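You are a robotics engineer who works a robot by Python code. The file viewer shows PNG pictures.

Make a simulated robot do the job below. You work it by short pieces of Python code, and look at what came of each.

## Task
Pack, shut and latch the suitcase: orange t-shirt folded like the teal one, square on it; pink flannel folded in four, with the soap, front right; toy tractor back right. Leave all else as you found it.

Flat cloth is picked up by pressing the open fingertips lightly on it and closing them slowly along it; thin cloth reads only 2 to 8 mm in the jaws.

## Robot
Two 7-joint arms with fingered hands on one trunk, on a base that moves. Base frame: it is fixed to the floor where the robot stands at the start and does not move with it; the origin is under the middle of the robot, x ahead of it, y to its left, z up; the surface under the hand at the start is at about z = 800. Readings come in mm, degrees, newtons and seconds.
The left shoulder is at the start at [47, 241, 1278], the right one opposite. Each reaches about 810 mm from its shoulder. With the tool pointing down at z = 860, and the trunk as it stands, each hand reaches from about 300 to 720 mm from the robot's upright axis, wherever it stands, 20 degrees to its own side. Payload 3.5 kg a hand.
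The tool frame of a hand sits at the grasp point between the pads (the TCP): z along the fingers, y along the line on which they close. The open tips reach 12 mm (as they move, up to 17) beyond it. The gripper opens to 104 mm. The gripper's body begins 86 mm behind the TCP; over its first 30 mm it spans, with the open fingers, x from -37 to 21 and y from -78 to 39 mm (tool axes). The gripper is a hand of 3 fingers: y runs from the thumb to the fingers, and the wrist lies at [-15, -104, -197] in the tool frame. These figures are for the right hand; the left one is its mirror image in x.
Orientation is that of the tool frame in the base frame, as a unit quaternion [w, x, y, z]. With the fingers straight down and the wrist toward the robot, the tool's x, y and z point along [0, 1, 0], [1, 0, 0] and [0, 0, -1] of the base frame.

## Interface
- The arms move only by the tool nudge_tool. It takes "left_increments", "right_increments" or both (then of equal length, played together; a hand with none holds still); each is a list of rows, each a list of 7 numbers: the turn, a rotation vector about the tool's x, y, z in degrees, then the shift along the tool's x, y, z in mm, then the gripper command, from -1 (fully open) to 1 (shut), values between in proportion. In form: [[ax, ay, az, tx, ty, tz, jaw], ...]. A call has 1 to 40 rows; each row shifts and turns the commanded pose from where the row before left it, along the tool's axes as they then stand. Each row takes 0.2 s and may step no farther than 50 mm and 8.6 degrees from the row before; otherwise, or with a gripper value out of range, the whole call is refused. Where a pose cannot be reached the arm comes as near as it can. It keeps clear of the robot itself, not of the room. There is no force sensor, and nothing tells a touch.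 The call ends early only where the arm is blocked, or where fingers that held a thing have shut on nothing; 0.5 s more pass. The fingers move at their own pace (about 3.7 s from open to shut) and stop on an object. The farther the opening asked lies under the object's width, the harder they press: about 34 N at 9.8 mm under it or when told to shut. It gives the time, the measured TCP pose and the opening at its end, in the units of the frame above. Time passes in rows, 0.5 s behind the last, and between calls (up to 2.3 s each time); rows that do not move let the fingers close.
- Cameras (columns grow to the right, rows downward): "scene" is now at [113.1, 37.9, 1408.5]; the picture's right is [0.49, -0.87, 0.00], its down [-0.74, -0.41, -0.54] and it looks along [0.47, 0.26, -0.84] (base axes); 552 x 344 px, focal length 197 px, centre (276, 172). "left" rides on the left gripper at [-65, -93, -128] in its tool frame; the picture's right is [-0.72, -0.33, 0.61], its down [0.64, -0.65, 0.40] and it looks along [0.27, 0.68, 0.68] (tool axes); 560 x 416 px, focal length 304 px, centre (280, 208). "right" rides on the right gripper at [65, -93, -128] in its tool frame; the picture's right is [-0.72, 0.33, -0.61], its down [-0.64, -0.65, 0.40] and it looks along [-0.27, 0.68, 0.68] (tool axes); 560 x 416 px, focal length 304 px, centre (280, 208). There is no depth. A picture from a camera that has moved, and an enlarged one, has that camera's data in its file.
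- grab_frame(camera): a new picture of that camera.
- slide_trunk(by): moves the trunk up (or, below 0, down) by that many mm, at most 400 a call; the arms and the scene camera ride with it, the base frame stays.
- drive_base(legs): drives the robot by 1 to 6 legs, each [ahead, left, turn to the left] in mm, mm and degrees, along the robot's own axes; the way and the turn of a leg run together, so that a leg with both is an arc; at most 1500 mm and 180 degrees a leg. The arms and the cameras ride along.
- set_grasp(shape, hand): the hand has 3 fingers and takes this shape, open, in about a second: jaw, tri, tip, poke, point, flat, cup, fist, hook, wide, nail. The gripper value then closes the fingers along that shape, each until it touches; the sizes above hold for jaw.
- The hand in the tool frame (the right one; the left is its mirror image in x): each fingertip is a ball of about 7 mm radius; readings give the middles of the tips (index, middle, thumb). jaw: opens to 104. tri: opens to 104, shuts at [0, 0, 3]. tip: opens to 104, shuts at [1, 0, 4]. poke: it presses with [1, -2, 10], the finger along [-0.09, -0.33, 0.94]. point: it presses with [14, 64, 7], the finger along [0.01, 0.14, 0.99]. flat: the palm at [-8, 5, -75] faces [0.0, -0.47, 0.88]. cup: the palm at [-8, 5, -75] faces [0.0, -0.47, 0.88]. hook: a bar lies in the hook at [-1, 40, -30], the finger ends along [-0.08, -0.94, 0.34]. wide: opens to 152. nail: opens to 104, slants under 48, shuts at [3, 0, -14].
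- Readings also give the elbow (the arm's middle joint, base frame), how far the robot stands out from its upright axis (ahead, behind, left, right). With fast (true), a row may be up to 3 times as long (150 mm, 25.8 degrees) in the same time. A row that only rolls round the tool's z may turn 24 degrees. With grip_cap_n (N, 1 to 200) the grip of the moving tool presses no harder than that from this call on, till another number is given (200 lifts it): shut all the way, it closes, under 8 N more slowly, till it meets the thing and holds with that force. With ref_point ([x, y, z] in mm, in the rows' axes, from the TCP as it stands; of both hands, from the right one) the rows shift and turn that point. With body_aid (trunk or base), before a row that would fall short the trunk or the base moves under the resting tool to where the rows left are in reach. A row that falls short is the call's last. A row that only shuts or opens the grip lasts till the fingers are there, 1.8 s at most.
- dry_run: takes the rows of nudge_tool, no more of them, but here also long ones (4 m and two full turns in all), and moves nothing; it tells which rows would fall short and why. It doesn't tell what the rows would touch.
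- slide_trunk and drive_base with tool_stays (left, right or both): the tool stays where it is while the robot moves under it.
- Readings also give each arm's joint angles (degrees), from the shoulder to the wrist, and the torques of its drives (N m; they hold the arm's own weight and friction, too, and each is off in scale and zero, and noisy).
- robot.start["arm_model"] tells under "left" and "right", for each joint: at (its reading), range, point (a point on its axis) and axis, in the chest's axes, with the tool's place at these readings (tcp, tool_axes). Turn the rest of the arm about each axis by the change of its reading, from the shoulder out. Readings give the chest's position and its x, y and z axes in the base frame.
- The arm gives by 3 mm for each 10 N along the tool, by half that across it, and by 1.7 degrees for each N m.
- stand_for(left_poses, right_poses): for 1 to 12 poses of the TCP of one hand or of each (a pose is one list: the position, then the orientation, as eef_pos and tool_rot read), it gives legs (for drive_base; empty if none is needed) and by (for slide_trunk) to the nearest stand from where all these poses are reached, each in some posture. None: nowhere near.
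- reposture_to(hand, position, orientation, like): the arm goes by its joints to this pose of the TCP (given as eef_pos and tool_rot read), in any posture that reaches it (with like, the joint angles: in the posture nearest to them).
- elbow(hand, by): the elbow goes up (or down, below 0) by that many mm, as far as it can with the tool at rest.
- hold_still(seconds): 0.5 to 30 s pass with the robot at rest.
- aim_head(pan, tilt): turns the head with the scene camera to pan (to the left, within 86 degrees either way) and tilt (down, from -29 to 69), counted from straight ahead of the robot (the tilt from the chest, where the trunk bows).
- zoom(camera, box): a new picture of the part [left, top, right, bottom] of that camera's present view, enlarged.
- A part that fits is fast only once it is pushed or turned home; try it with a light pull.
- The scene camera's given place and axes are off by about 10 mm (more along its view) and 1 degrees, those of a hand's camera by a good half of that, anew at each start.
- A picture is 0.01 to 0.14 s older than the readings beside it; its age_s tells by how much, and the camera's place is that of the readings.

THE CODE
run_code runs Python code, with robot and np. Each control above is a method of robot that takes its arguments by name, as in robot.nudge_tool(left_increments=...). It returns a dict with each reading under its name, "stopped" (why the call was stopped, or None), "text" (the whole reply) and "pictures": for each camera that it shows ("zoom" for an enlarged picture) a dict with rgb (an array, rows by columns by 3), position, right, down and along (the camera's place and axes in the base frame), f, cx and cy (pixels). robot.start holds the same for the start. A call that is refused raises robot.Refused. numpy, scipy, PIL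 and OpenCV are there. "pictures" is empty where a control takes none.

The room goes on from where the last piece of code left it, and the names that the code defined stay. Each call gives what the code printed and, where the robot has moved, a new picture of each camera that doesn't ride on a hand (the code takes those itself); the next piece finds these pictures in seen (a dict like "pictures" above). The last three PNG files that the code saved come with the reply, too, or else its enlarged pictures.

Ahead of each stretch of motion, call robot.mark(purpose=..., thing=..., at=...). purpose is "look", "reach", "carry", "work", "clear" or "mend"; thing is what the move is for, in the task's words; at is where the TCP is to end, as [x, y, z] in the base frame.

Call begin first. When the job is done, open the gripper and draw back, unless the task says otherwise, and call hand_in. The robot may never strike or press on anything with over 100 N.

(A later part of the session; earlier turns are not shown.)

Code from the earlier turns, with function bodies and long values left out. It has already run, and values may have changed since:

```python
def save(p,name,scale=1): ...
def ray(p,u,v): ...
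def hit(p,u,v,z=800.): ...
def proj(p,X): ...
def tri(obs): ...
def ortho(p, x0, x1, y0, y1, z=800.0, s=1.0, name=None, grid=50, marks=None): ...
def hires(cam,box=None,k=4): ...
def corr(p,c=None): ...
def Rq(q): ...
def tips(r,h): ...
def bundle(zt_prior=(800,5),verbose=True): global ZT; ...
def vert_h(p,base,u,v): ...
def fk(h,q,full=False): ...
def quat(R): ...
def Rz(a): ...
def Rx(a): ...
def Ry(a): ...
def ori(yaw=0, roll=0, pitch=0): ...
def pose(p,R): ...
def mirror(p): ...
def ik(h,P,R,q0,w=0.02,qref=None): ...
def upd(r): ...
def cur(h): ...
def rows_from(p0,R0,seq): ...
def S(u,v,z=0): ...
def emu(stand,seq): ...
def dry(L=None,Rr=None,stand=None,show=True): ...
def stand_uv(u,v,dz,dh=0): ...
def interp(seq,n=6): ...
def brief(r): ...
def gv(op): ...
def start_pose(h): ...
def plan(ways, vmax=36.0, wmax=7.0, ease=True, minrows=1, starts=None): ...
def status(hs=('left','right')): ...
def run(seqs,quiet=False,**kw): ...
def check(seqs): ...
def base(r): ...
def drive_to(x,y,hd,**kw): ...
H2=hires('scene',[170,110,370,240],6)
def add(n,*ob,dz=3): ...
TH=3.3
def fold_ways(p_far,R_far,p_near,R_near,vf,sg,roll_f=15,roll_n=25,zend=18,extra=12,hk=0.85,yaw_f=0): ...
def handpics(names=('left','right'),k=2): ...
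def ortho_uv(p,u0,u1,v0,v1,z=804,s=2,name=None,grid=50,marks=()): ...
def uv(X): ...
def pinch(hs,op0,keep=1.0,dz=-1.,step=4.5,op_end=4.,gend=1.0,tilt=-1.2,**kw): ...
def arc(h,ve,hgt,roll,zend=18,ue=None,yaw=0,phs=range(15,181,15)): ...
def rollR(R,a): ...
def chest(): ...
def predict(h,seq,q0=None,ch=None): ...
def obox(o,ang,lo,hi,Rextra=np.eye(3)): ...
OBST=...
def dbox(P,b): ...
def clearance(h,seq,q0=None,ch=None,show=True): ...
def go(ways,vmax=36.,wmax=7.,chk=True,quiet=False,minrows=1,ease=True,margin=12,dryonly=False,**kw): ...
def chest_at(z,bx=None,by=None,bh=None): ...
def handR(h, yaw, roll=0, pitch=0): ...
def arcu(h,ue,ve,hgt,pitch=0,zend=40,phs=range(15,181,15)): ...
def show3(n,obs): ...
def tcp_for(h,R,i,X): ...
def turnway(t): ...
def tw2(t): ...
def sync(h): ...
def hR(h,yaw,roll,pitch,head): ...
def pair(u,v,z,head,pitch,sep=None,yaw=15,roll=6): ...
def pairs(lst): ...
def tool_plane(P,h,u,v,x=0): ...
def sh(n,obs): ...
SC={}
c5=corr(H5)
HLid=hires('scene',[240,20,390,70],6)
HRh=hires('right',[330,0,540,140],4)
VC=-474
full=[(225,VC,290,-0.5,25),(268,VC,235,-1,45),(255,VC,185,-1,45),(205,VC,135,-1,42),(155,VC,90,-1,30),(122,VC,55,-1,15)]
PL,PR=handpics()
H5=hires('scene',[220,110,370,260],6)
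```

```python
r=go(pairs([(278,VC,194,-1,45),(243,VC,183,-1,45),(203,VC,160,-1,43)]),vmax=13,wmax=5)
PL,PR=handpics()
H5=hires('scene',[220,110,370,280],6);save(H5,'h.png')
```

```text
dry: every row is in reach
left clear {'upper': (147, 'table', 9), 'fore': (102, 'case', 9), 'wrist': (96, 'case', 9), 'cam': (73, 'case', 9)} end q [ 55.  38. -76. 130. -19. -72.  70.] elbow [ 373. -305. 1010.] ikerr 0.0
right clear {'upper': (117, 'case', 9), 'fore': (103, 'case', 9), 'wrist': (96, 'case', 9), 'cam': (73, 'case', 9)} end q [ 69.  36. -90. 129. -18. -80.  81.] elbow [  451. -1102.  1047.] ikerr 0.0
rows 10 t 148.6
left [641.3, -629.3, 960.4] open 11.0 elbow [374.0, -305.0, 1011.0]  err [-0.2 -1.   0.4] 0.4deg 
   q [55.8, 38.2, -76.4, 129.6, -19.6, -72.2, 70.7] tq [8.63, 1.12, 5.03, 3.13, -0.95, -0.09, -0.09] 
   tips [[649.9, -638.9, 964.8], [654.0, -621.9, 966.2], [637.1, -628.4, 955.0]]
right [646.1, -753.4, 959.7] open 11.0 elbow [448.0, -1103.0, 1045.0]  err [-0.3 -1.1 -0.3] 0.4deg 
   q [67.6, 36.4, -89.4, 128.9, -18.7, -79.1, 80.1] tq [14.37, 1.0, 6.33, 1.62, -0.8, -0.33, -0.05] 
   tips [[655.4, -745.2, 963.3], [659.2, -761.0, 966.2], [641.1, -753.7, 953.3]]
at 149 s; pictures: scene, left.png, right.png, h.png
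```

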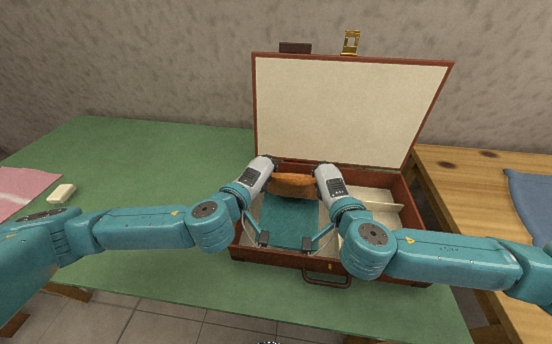

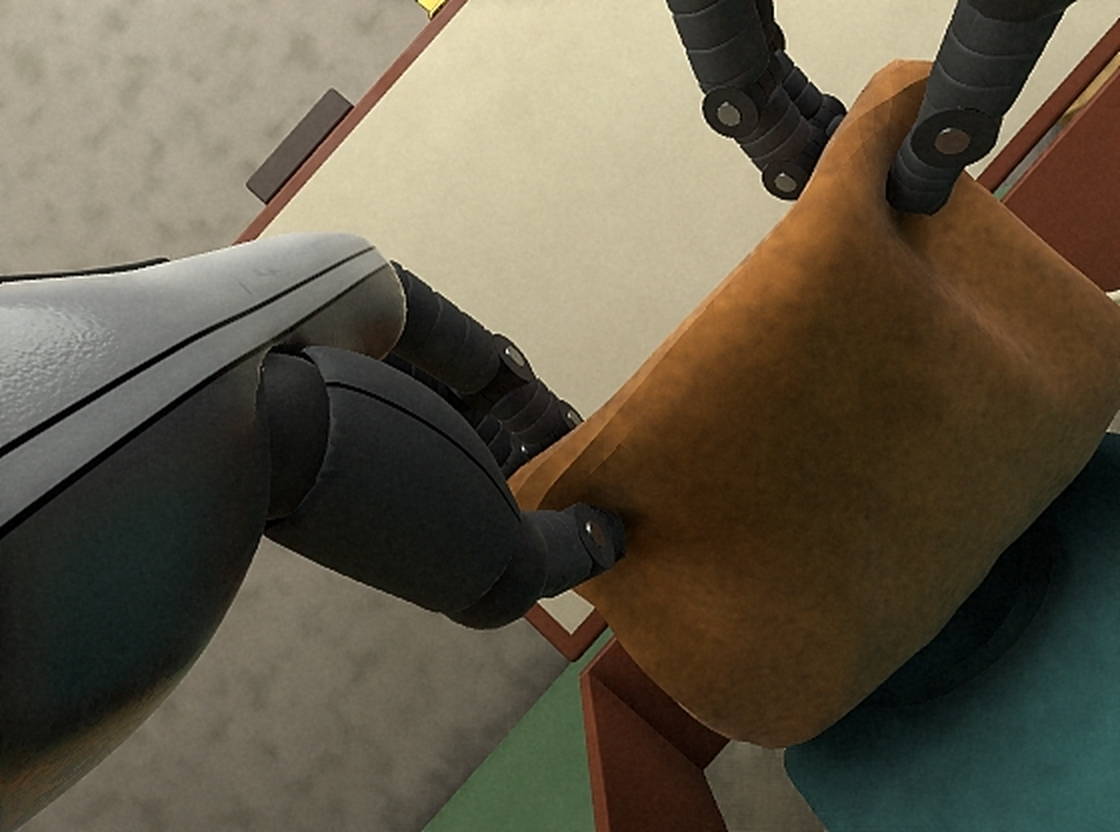

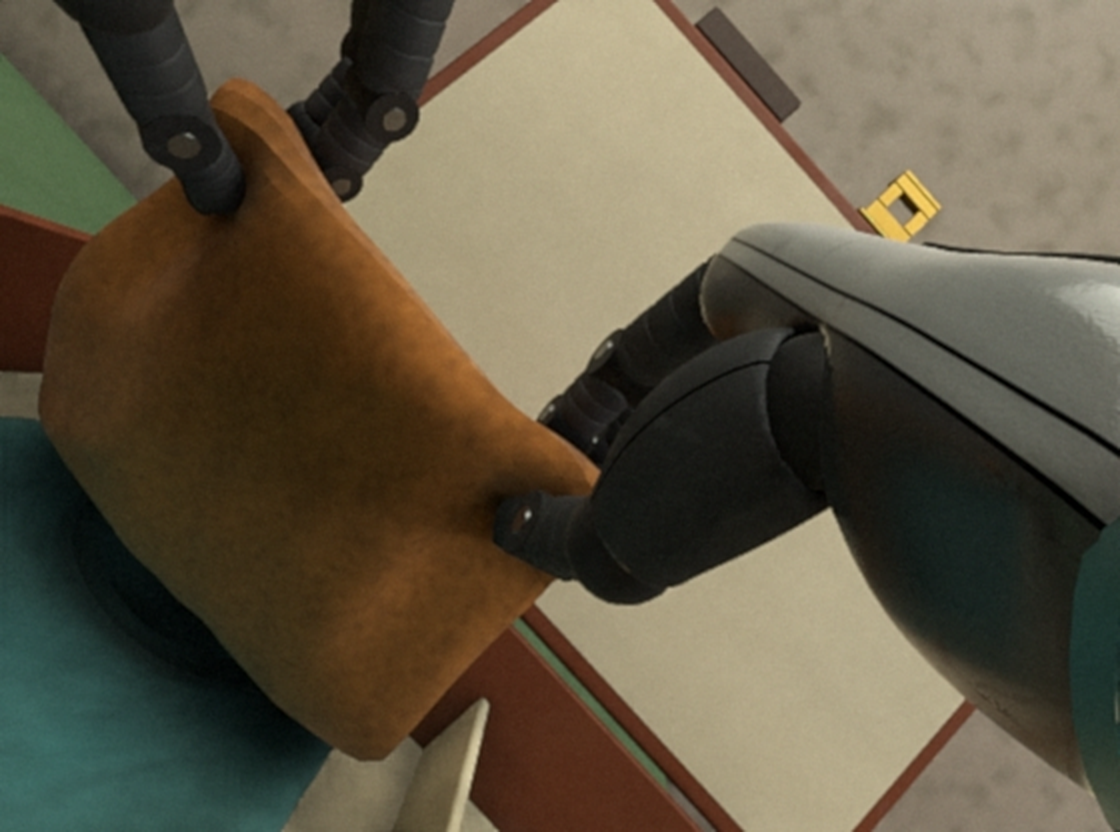

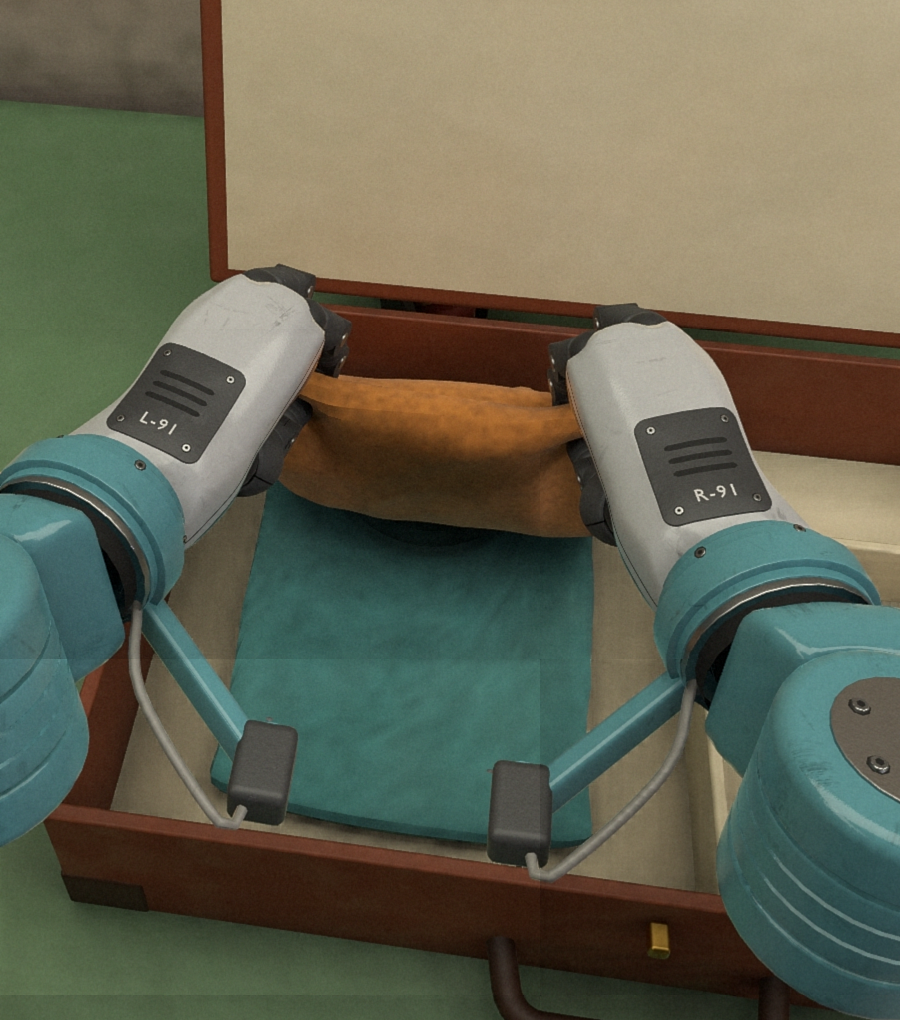

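```python
r=go(pairs([(162,VC,120,-1,33),(136,VC,80,-1,22),(122,VC,56,-1,15)]),vmax=13,wmax=5)
PL,PR=handpics()
H5=hires('scene',[220,140,370,280],6);save(H5,'h.png')
```

```text
dry: every row is in reach
left clear {'upper': (133, 'table', 11), 'fore': (88, 'case', 11), 'wrist': (41, 'case', 11), 'cam': (58, 'case', 11)} end q [ 51.  38. -77. 131.   3. -78.  71.] elbow [ 358. -305.  996.] ikerr 0.0
right clear {'upper': (101, 'table2', 11), 'fore': (90, 'case', 11), 'wrist': (41, 'case', 11), 'cam': (59, 'case', 11)} end q [ 62.  36. -89. 130.   4. -81.  81.] elbow [  434. -1104.  1023.] ikerr 0.0
rows 12 t 151.7
left [560.5, -633.7, 856.2] open 10.5 elbow [357.0, -306.0, 992.0]  err [-0.1 -0.7  0.2] 0.2deg 
   q [50.3, 38.1, -76.5, 131.0, 2.6, -78.1, 70.0] tq [8.15, 1.34, 4.46, 3.76, -0.39, -0.06, -0.07] 
   tips [[570.2, -641.6, 856.2], [574.4, -626.2, 855.2], [552.8, -632.9, 853.2]]
right [566.1, -757.9, 856.3] open 10.8 elbow [435.0, -1104.0, 1024.0]  err [ 0.5 -0.9  0.3] 0.1deg 
   q [62.4, 36.4, -89.4, 130.3, 3.9, -81.0, 81.7] tq [12.74, 0.81, 5.56, 1.58, -0.5, -0.18, -0.09] 
   tips [[576.0, -749.7, 854.9], [579.4, -765.6, 856.0], [558.3, -759.9, 853.2]]
at 152 s; pictures: scene, left.png, right.png, h.png
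```

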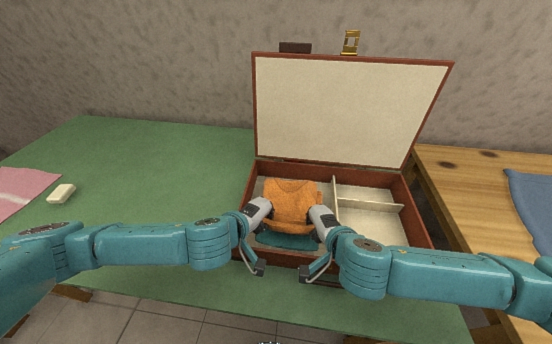

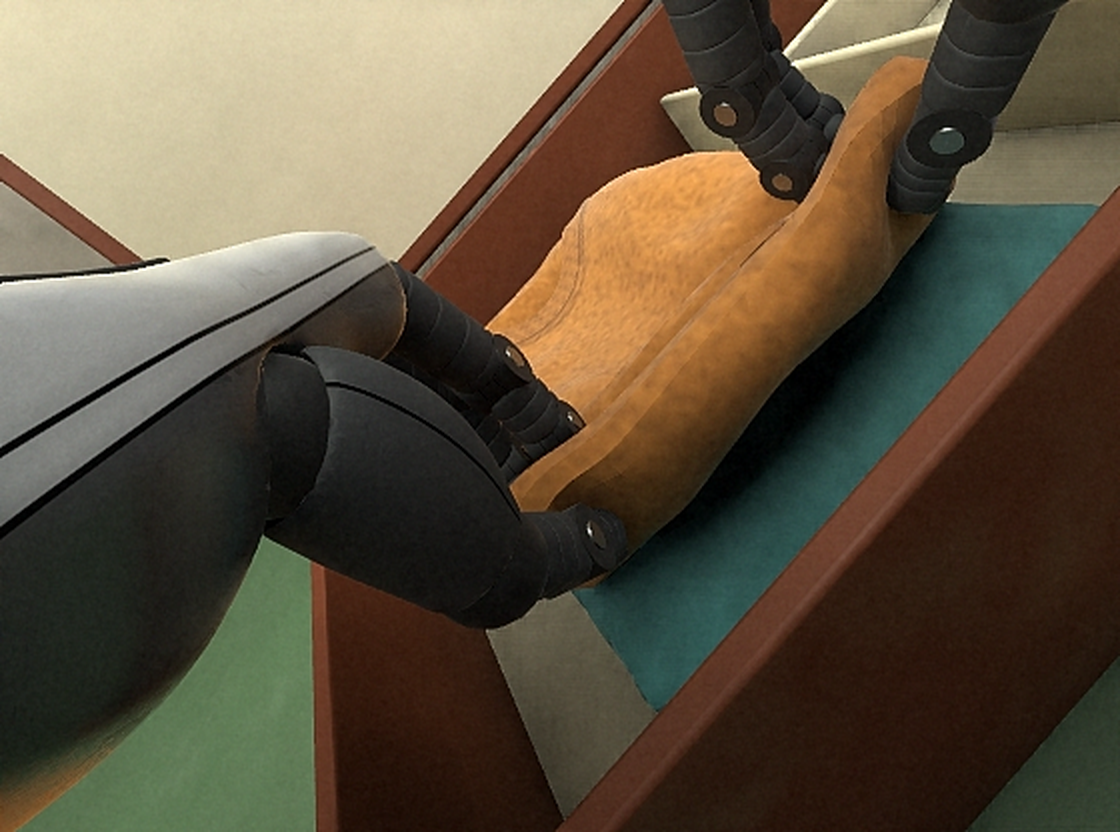

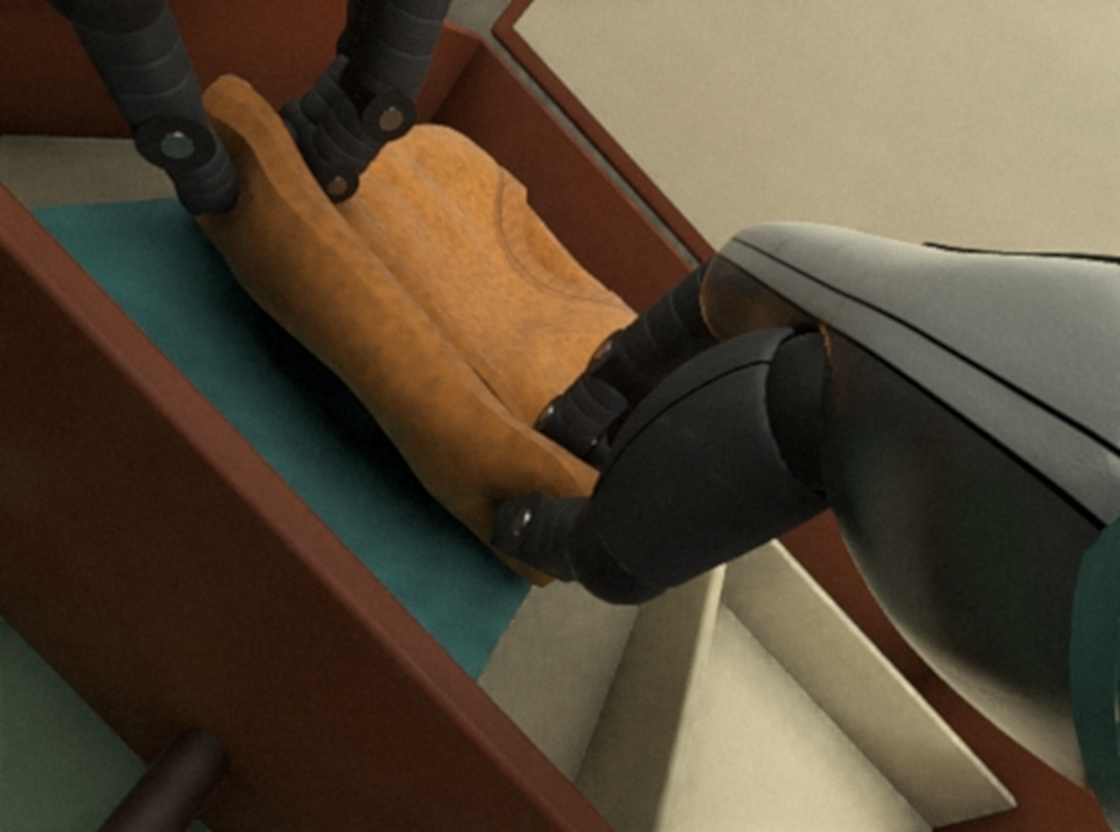

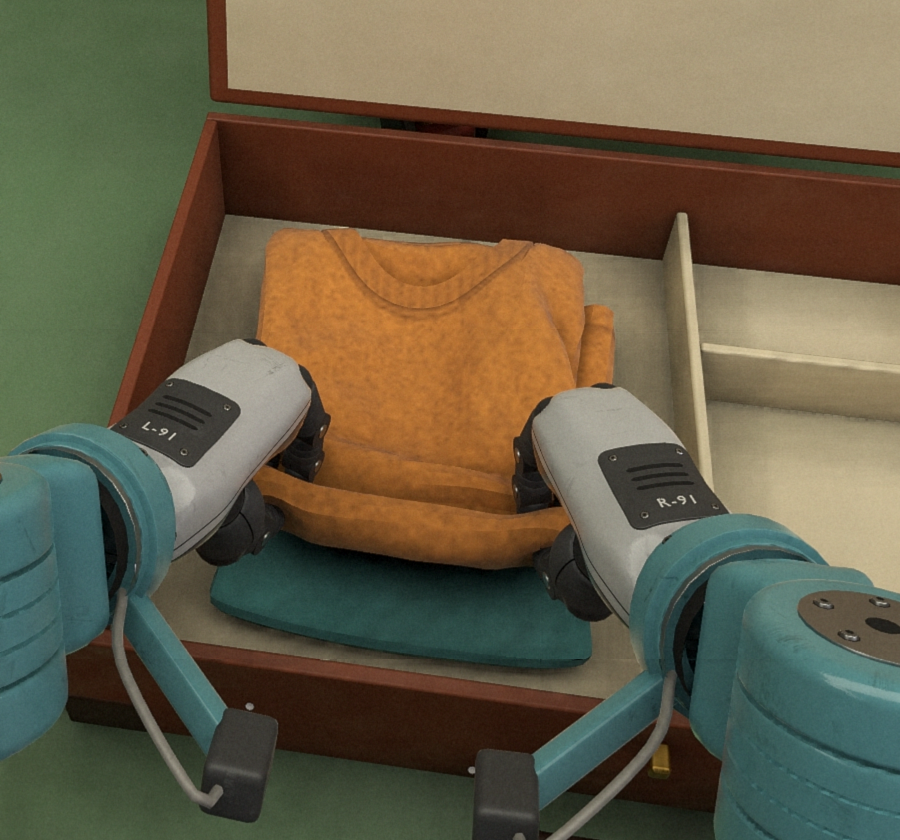

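```python
sh('collarR outer',[(H5,534,242),(PL,584/2,206/2)])
sh('collarL outer',[(H5,323,230),(PR,499/2,168/2)])
sh('collarL inner',[(H5,359,230),(PR,526/2,188/2)])
sh('shoulderL',[(H5,272,236),(PR,428/2,126/2)])
ortho_uv(H5,50,360,-620,-330,z=842,s=3,grid=25,name='o0.png',marks=[(88,-388),(88,-561),(280,-385),(280,-562),(299,-424),(300,-524),(79,-474)]);
```

```text
collarR outer [ 744.4 -735.   855.1] uv [ 300.7 -524.4] [[-3.1, -1.8], [1.6, -0.9]]
collarL outer [ 726.  -622.6  858.5] uv [ 288.9 -411.1] [[0.6, -0.2], [-0.3, -0.2]]
collarL inner [ 725.4 -641.6  862.9] uv [ 287.1 -430.1] [[-1.4, 0.4], [0.7, 0.4]]
shoulderL [ 717.5 -589.9  851.1] uv [ 282.2 -378. ] [[-9.6, 5.3], [5.8, 2.3]]
at 152 s; pictures: o0.png
```

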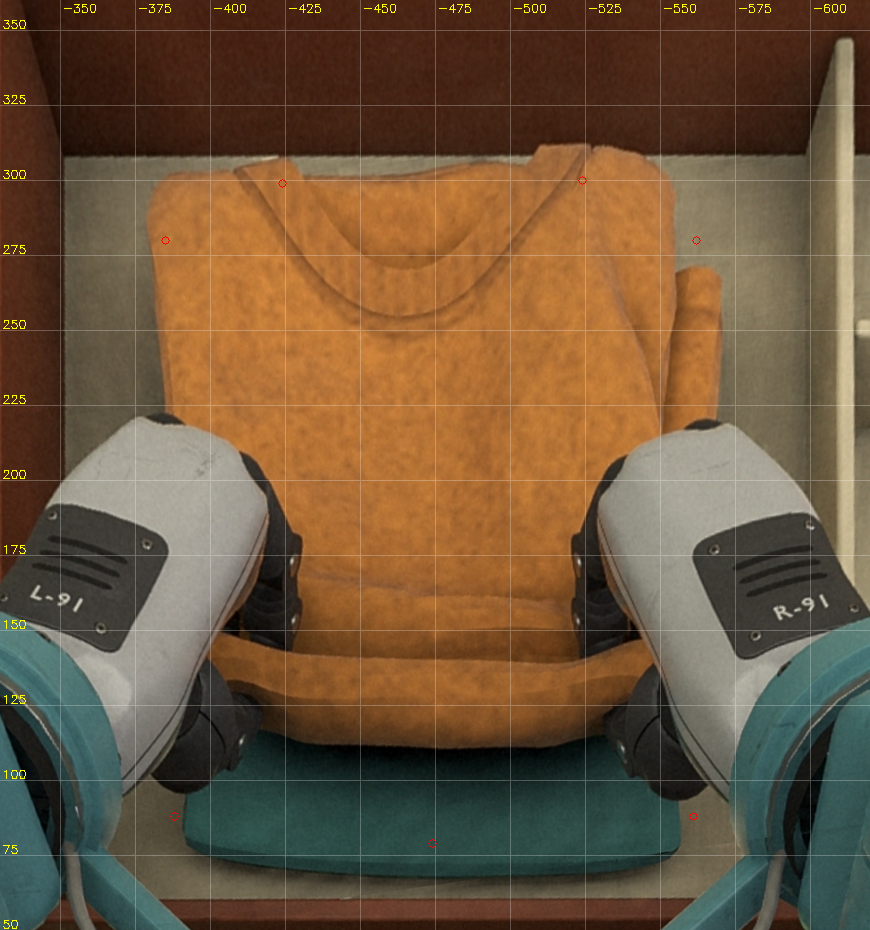

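```python
r=go(pairs([(115,VC,55,-1,12)]),vmax=4,wmax=2,quiet=True)
robot.mark(purpose='clear',thing='orange t-shirt',at=[float(x) for x in S(110,VC-62,150)])
w=pairs([(116,VC,56,-1,11),(117,VC,62,-1,8),(112,VC,95,-1,5),(110,VC,150,-1,5)])
for h in w: w[h]=[(p,R,g) for (p,R,_),g in zip(w[h],(gv(24),gv(34),gv(40),gv(40)))]
go({h:v[:2] for h,v in w.items()},vmax=2,wmax=1,minrows=6,quiet=True)
go({h:v[2:] for h,v in w.items()},vmax=16)
PL,PR=handpics()
H5=hires('scene',[220,140,370,280],6);save(H5,'h.png')
```

```text
dry: every row is in reach
left clear {'upper': (130, 'table', 0), 'fore': (89, 'case', 0), 'wrist': (41, 'case', 0), 'cam': (59, 'case', 0)} end q [ 51.  38. -76. 131.   7. -79.  70.] elbow [ 359. -306.  994.] ikerr 0.0
right clear {'upper': (103, 'table2', 0), 'fore': (91, 'case', 0), 'wrist': (41, 'case', 0), 'cam': (60, 'case', 0)} end q [ 63.  36. -89. 131.   8. -81.  81.] elbow [  437. -1104.  1026.] ikerr 0.0
dry: every row is in reach
left clear {'upper': (135, 'table', 0), 'fore': (94, 'case', 0), 'wrist': (44, 'case', 0), 'cam': (64, 'case', 0)} end q [ 54.  38. -74. 130.  15. -80.  69.] elbow [ 370. -307. 1004.] ikerr 0.0
right clear {'upper': (104, 'case', 0), 'fore': (96, 'case', 0), 'wrist': (44, 'case', 0), 'cam': (65, 'case', 0)} end q [ 65.  36. -86. 130.  16. -81.  80.] elbow [  442. -1103.  1035.] ikerr 0.0
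dry: every row is in reach
left clear {'upper': (143, 'table', 0), 'fore': (109, 'case', 0), 'wrist': (61, 'case', 0), 'cam': (80, 'case', 0)} end q [ 64.  35. -65. 137.  33. -94.  68.] elbow [ 406. -315. 1041.] ikerr 0.0
right clear {'upper': (111, 'case', 0), 'fore': (108, 'case', 0), 'wrist': (61, 'case', 0), 'cam': (80, 'case', 0)} end q [ 75.  35. -76. 136.  35. -92.  79.] elbow [  468. -1096.  1078.] ikerr 0.0
rows 8 t 156.5
left [548.6, -634.5, 950.2] open 38.0 elbow [407.0, -317.0, 1040.0]  err [-0.  -0.8  0.2] 0.2deg 
   q [64.4, 34.9, -65.3, 136.8, 33.1, -94.2, 68.6] tq [9.43, 0.03, 4.77, 2.1, -0.55, 0.26, -0.07] 
   tips [[573.2, -646.9, 948.7], [577.9, -629.7, 946.9], [521.8, -629.2, 944.2]]
right [553.7, -759.1, 949.9] open 39.8 elbow [468.0, -1097.0, 1076.0]  err [ 0.1 -1.4 -0.1] 0.3deg 
   q [74.5, 35.0, -76.0, 136.3, 35.0, -92.0, 78.5] tq [15.01, 0.0, 6.42, 0.86, -0.46, 0.05, 0.05] 
   tips [[577.8, -745.3, 948.7], [582.8, -761.5, 947.2], [528.1, -766.8, 944.3]]
at 157 s; pictures: scene, left.png, right.png, h.png
```

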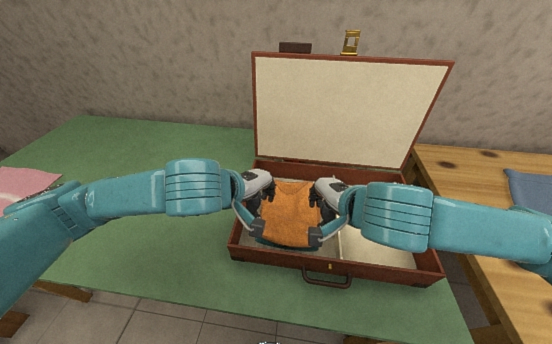

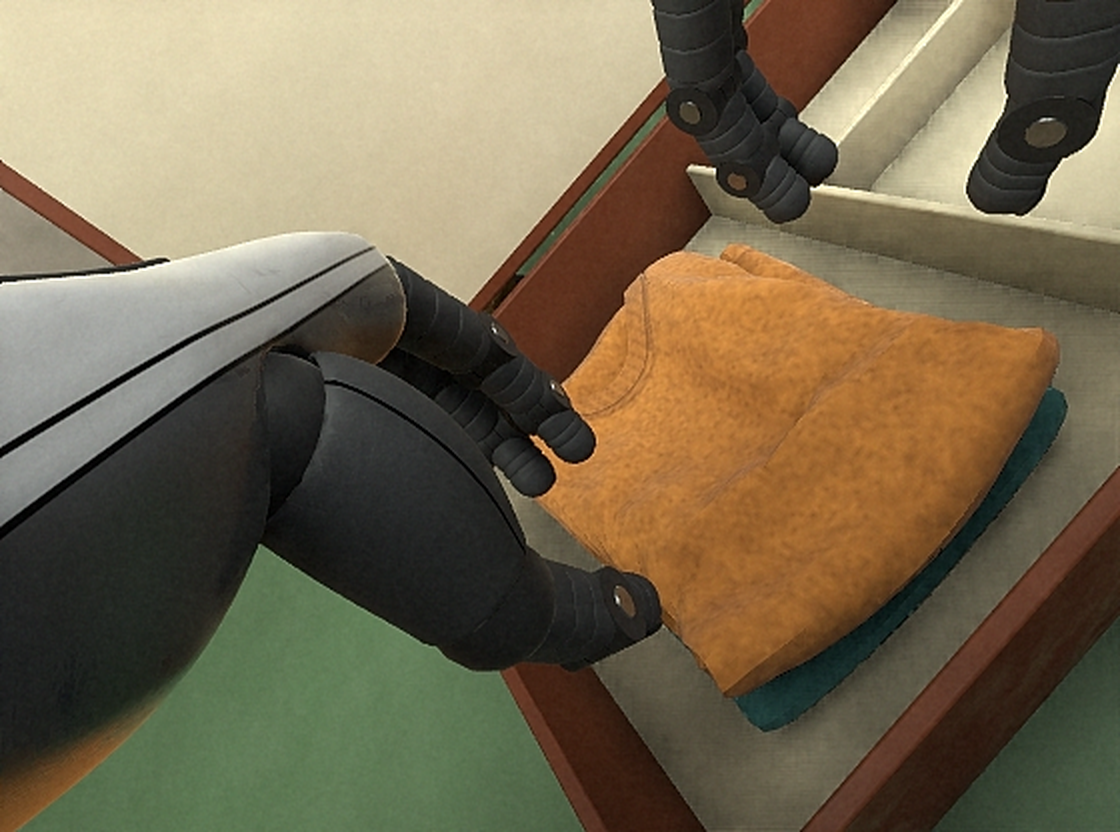

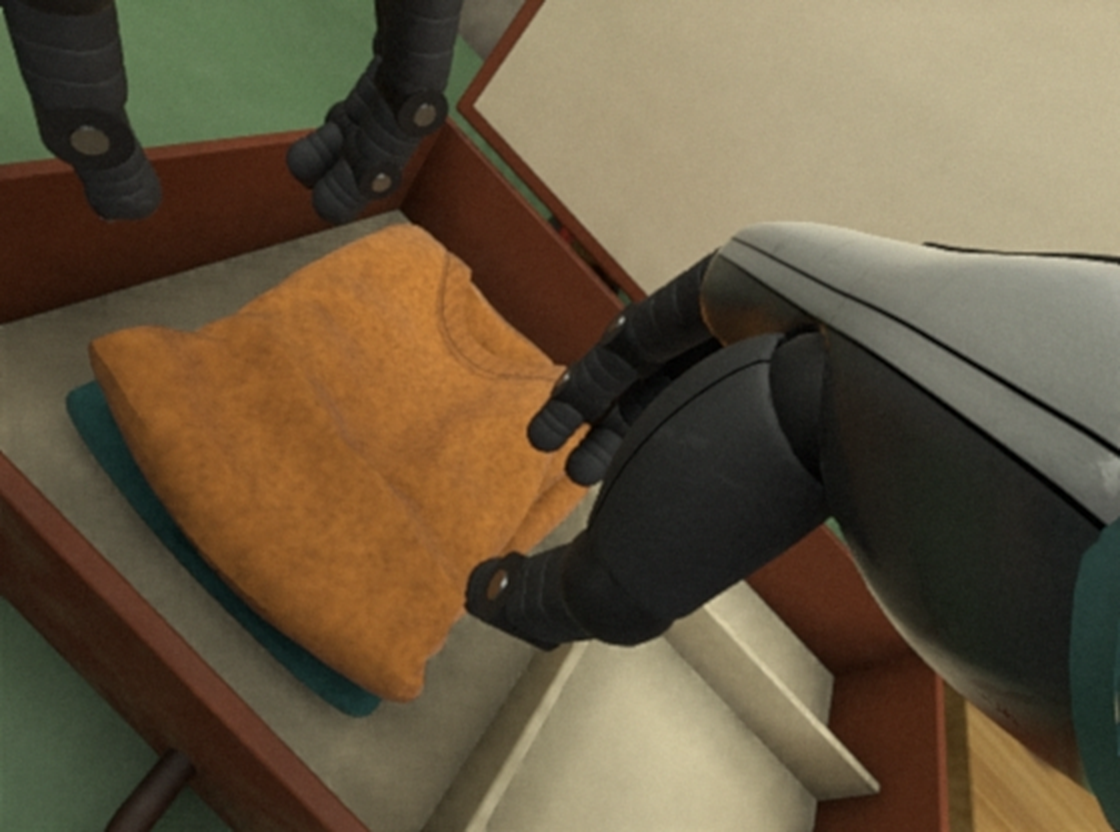

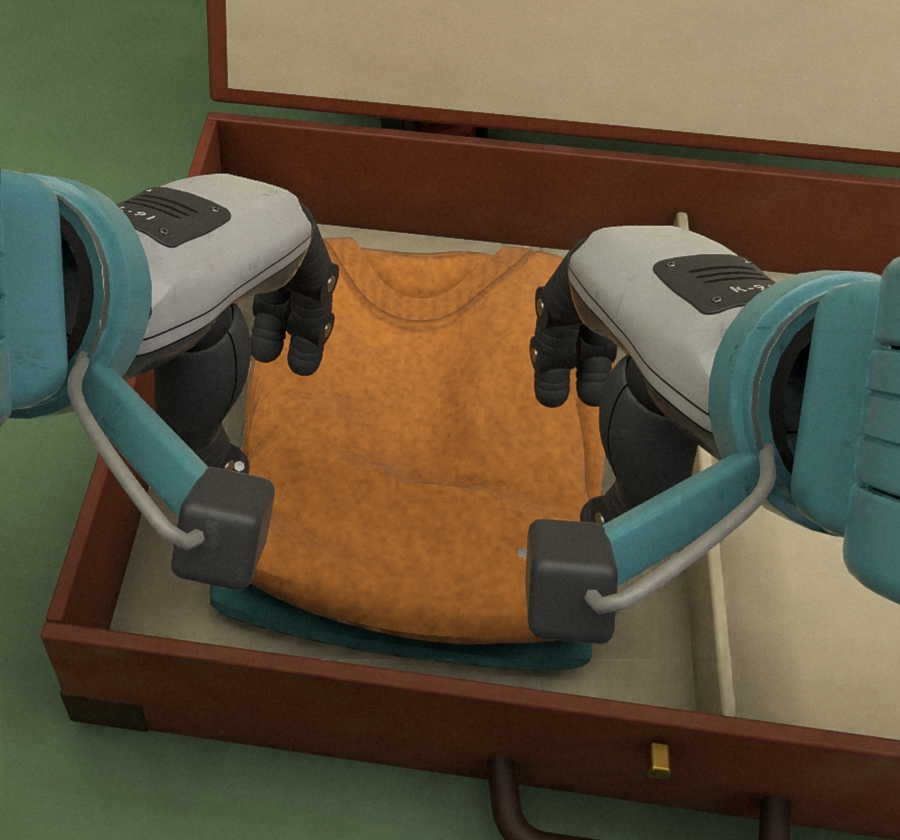

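```python
sh('orange FL',[(PL,728/2,696/2),(PR,90/2,342/2)])
sh('orange FR',[(PL,1053/2,335/2),(PR,415/2,697/2)])
sh('teal FL',[(PL,762/2,730/2),(PR,68/2,398/2),(H5,213,603)])
sh('teal FR',[(PL,1065/2,397/2),(PR,368/2,716/2),(H5,589,661)])
sh('collarL inner',[(H5,354,239),(PR,472/2,268/2)])
sh('collarR outer',[(H5,535,249),(PL,642/2,272/2)])
sh('collarR inner',[(H5,503,246),(PL,624/2,293/2)])
sh('neck low',[(H5,415,320),(PL,645/2,372/2),(PR,462/2,358/2)])
a=hires('left',[270,100,420,230],5);save(a,'a.png')
b=hires('right',[170,90,310,230],5);save(b,'b.png')
```

```text
orange FL [ 527.2 -617.2  860.5] uv [  90.7 -394.2] [[-0.2, -0.2], [-0.3, 0.1]]
orange FR [ 537.1 -785.9  851.8] uv [  90.8 -563.2] [[-0.5, -0.3], [-0.4, 0.4]]
teal FL [ 526.7 -611.4  816.5] uv [  90.5 -388.4] [[1.6, 0.6], [0.7, -0.2], [-1.3, -1.6]]
teal FR [ 533.2 -782.7  817.9] uv [  87.1 -559.8] [[-0.6, -0.2], [-1.1, 0.9], [0.6, -1.3]]
collarL inner [ 718.4 -641.2  863.5] uv [ 280.2 -429.3] [[0.5, -0.3], [-0.3, -0.0]]
collarR outer [ 737.  -738.   856.1] uv [ 293.1 -526.9] [[0.6, 0.7], [-0.4, 0.1]]
collarR inner [ 734.4 -720.8  857.4] uv [ 291.5 -509.6] [[0.8, 0.8], [-0.5, 0.1]]
neck low [ 664.7 -685.6  864.9] uv [ 224.  -470.5] [[6.8, 7.8], [-2.7, 2.4], [2.0, -2.1]]
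at 157 s; pictures: a.png, b.png
```

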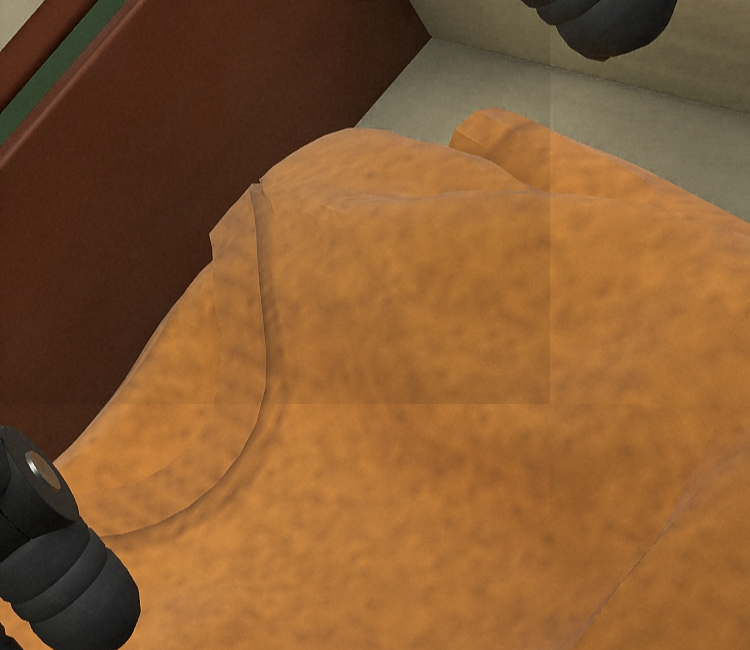

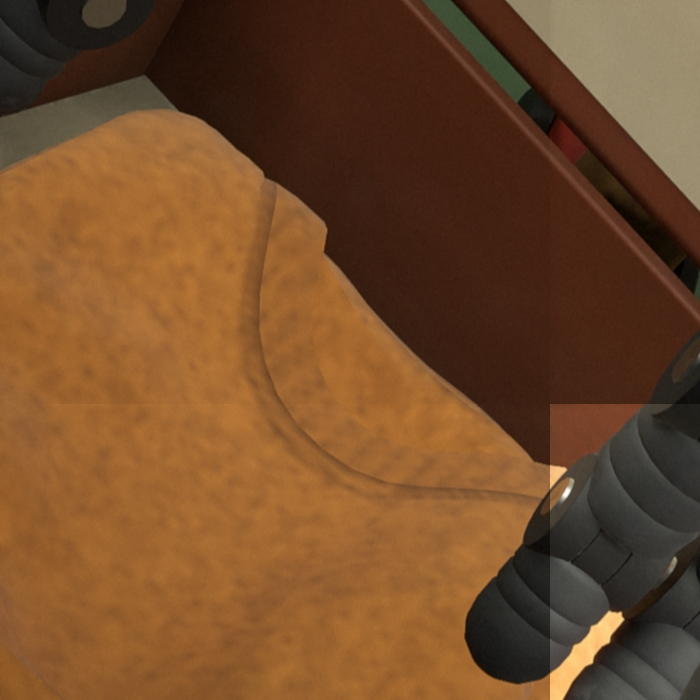

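```python
robot.mark(purpose='work',thing='orange t-shirt',at=[float(x) for x in S(161,VC-70,42)])
def pat(z,u=161): 
    p=pair(u,VC-2,z,0,0,sep=138,yaw=4,roll=8);return {h:(a,b,-1.) for h,(a,b,c) in p.items()}
def zipw(lst): return {h:[p[h] for p in lst] for h in('left','right')}
r=go(zipw([pat(120,150),pat(85)]),vmax=12,minrows=11,quiet=True)
r=go(zipw([pat(42)]),vmax=9)
H5=hires('scene',[220,140,370,280],6);save(H5,'a.png')
r=go(zipw([pat(90),pat(200,170)]),vmax=25,quiet=True)
PL,PR=handpics()
```

```text
dry: every row is in reach
left clear {'upper': (153, 'table', 10), 'fore': (128, 'case', 10), 'wrist': (84, 'case', 10), 'cam': (106, 'case', 10)} end q [ 59.  33. -67. 121.  28. -87.  73.] elbow [ 398. -327. 1016.] ikerr 0.0
right clear {'upper': (116, 'case', 10), 'fore': (117, 'case', 10), 'wrist': (84, 'case', 10), 'cam': (106, 'case', 10)} end q [ 69.  34. -77. 121.  32. -83.  80.] elbow [  458. -1093.  1050.] ikerr 0.0
dry: every row is in reach
left clear {'upper': (138, 'table', 6), 'fore': (90, 'case', 6), 'wrist': (41, 'case', 6), 'cam': (63, 'case', 6)} end q [ 55.  33. -70. 118.  23. -81.  73.] elbow [ 385. -327. 1001.] ikerr 0.0
right clear {'upper': (102, 'case', 6), 'fore': (93, 'case', 6), 'wrist': (41, 'case', 6), 'cam': (63, 'case', 6)} end q [ 64.  34. -80. 117.  26. -78.  81.] elbow [  448. -1092.  1033.] ikerr 0.0
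rows 7 t 161.6
left [598.7, -626.0, 846.4] open 98.8 elbow [384.0, -328.0, 1001.0]  err [ 0.5 -0.1  4.4] 0.8deg 
   q [54.8, 33.0, -69.2, 118.0, 22.2, -81.5, 73.1] tq [5.99, 1.69, 2.31, 1.92, 0.48, -0.19, -0.07] 
   tips [[658.0, -632.7, 845.1], [659.5, -617.3, 842.4], [538.0, -624.8, 844.2]]
right [606.6, -763.6, 845.1] open 99.5 elbow [449.0, -1093.0, 1035.0]  err [0.5 0.  3.1] 0.6deg 
   q [64.9, 34.0, -80.7, 117.0, 25.7, -77.6, 81.1] tq [11.31, 0.99, 3.84, 0.64, -0.04, -0.17, -0.11] 
   tips [[664.2, -749.5, 844.2], [666.9, -765.1, 840.5], [547.3, -770.9, 843.3]]
dry: every row is in reach
left clear {'upper': (141, 'table', 0), 'fore': (100, 'case', 0), 'wrist': (51, 'case', 0), 'cam': (74, 'case', 0)} end q [  72.   29.  -57.  123.   43. -100.   71.] elbow [ 436. -340. 1069.] ikerr 0.0
right clear {'upper': (107, 'case', 0), 'fore': (102, 'case', 0), 'wrist': (51, 'case', 0), 'cam': (74, 'case', 0)} end q [ 81.  32. -68. 122.  48. -93.  78.] elbow [  484. -1084.  1110.] ikerr 0.0
at 164 s; pictures: scene, a.png, left.png, right.png
```

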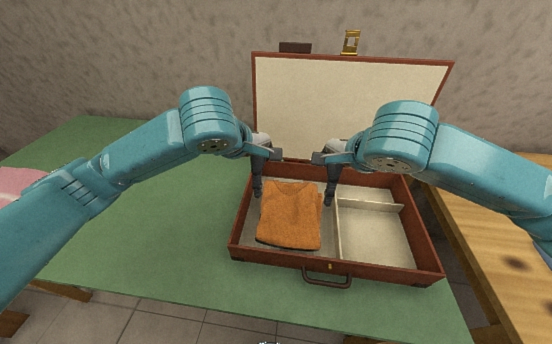

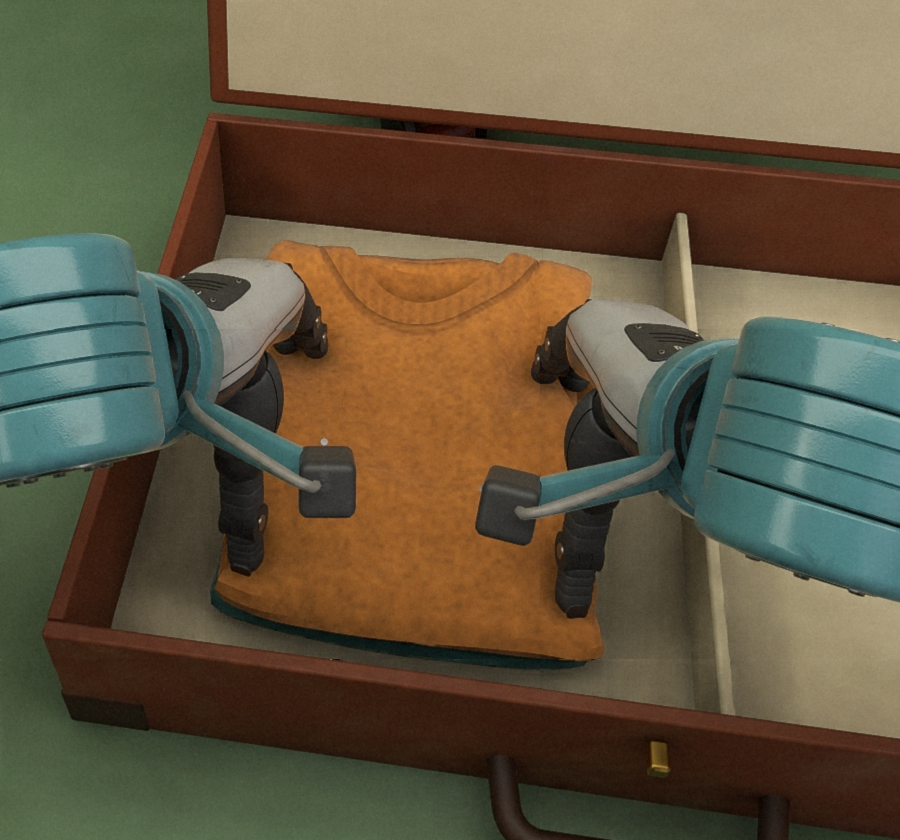

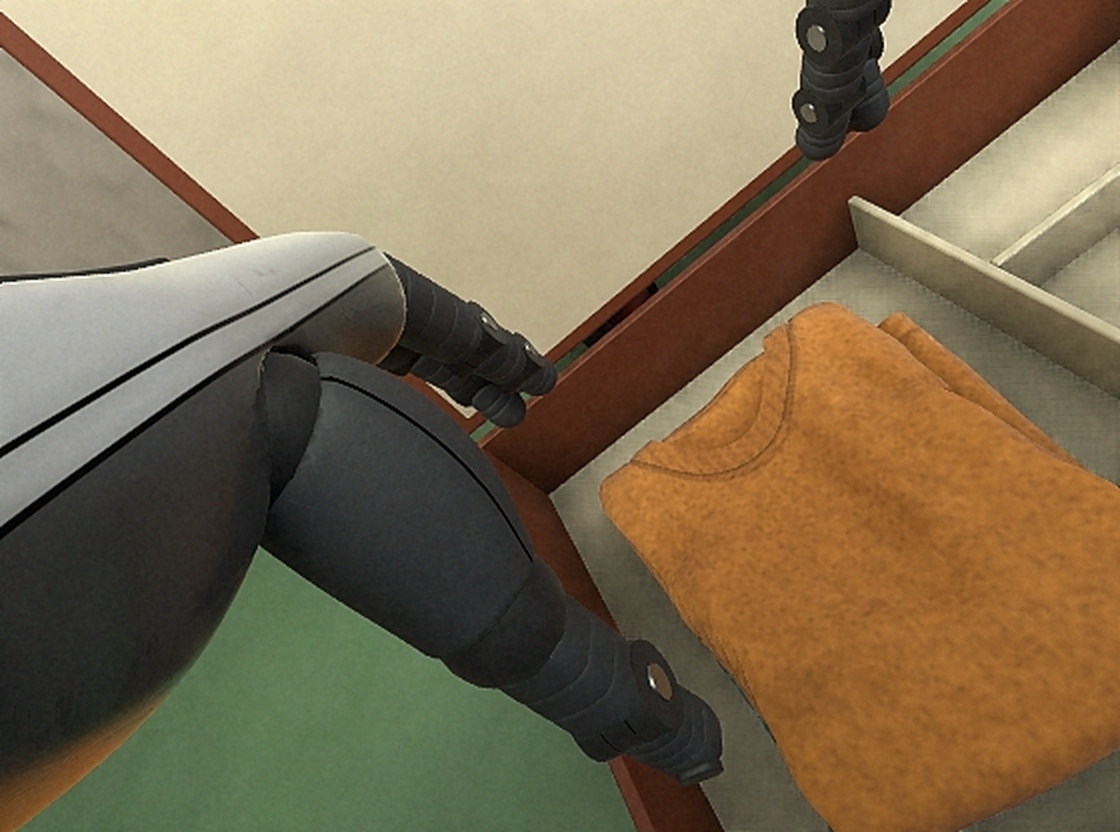

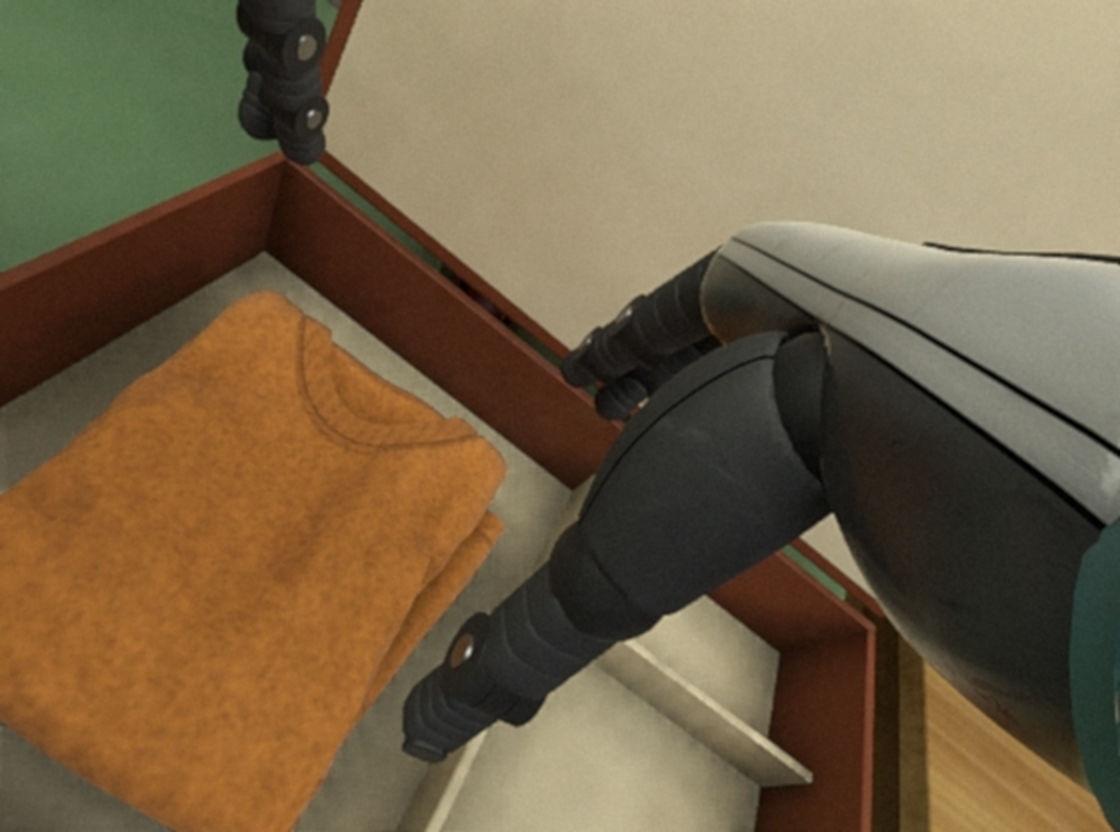

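```python
H5=hires('scene',[240,160,350,270],6);save(H5,'h.png')
sh('collarL inner',[(PL,664/2,441/2),(PR,332/2,331/2)])
sh('collarL outer',[(PL,630/2,460/2),(PR,303/2,314/2)])
sh('collarR inner',[(PL,763/2,339/2),(PR,452/2,417/2)])
sh('collarR outer',[(PL,790/2,320/2),(PR,477/2,434/2)])
sh('hem corner R',[(PL,901/2,314/2),(PR,503/2,526/2)])
a=hires('left',[285,135,470,270],5);save(a,'a.png')
ortho_uv(H5,50,360,-620,-330,z=850,s=3,grid=25,name='o0.png',marks=[(88,-388),(88,-561),(280,-385),(280,-562),(299,-424),(300,-524),(79,-474)]);
```

```text
collarL inner [ 704.1 -646.3  877.8] uv [ 265.5 -433.5] [[-1.1, -1.6], [-1.4, 1.3]]
collarL outer [ 715.2 -623.7  862.2] uv [ 278.  -411.6] [[0.4, 0.5], [0.5, -0.5]]
collarR inner [ 725.1 -720.1  866.3] uv [ 282.3 -508.4] [[0.7, 0.8], [0.6, -0.8]]
collarR outer [ 725.7 -736.9  866.7] uv [ 281.9 -525.2] [[0.0, 0.0], [0.0, -0.0]]
hem corner R [ 703.1 -782.1  846. ] uv [ 256.8 -569. ] [[-0.4, -0.5], [-0.4, 0.5]]
at 164 s; pictures: h.png, a.png, o0.png
```

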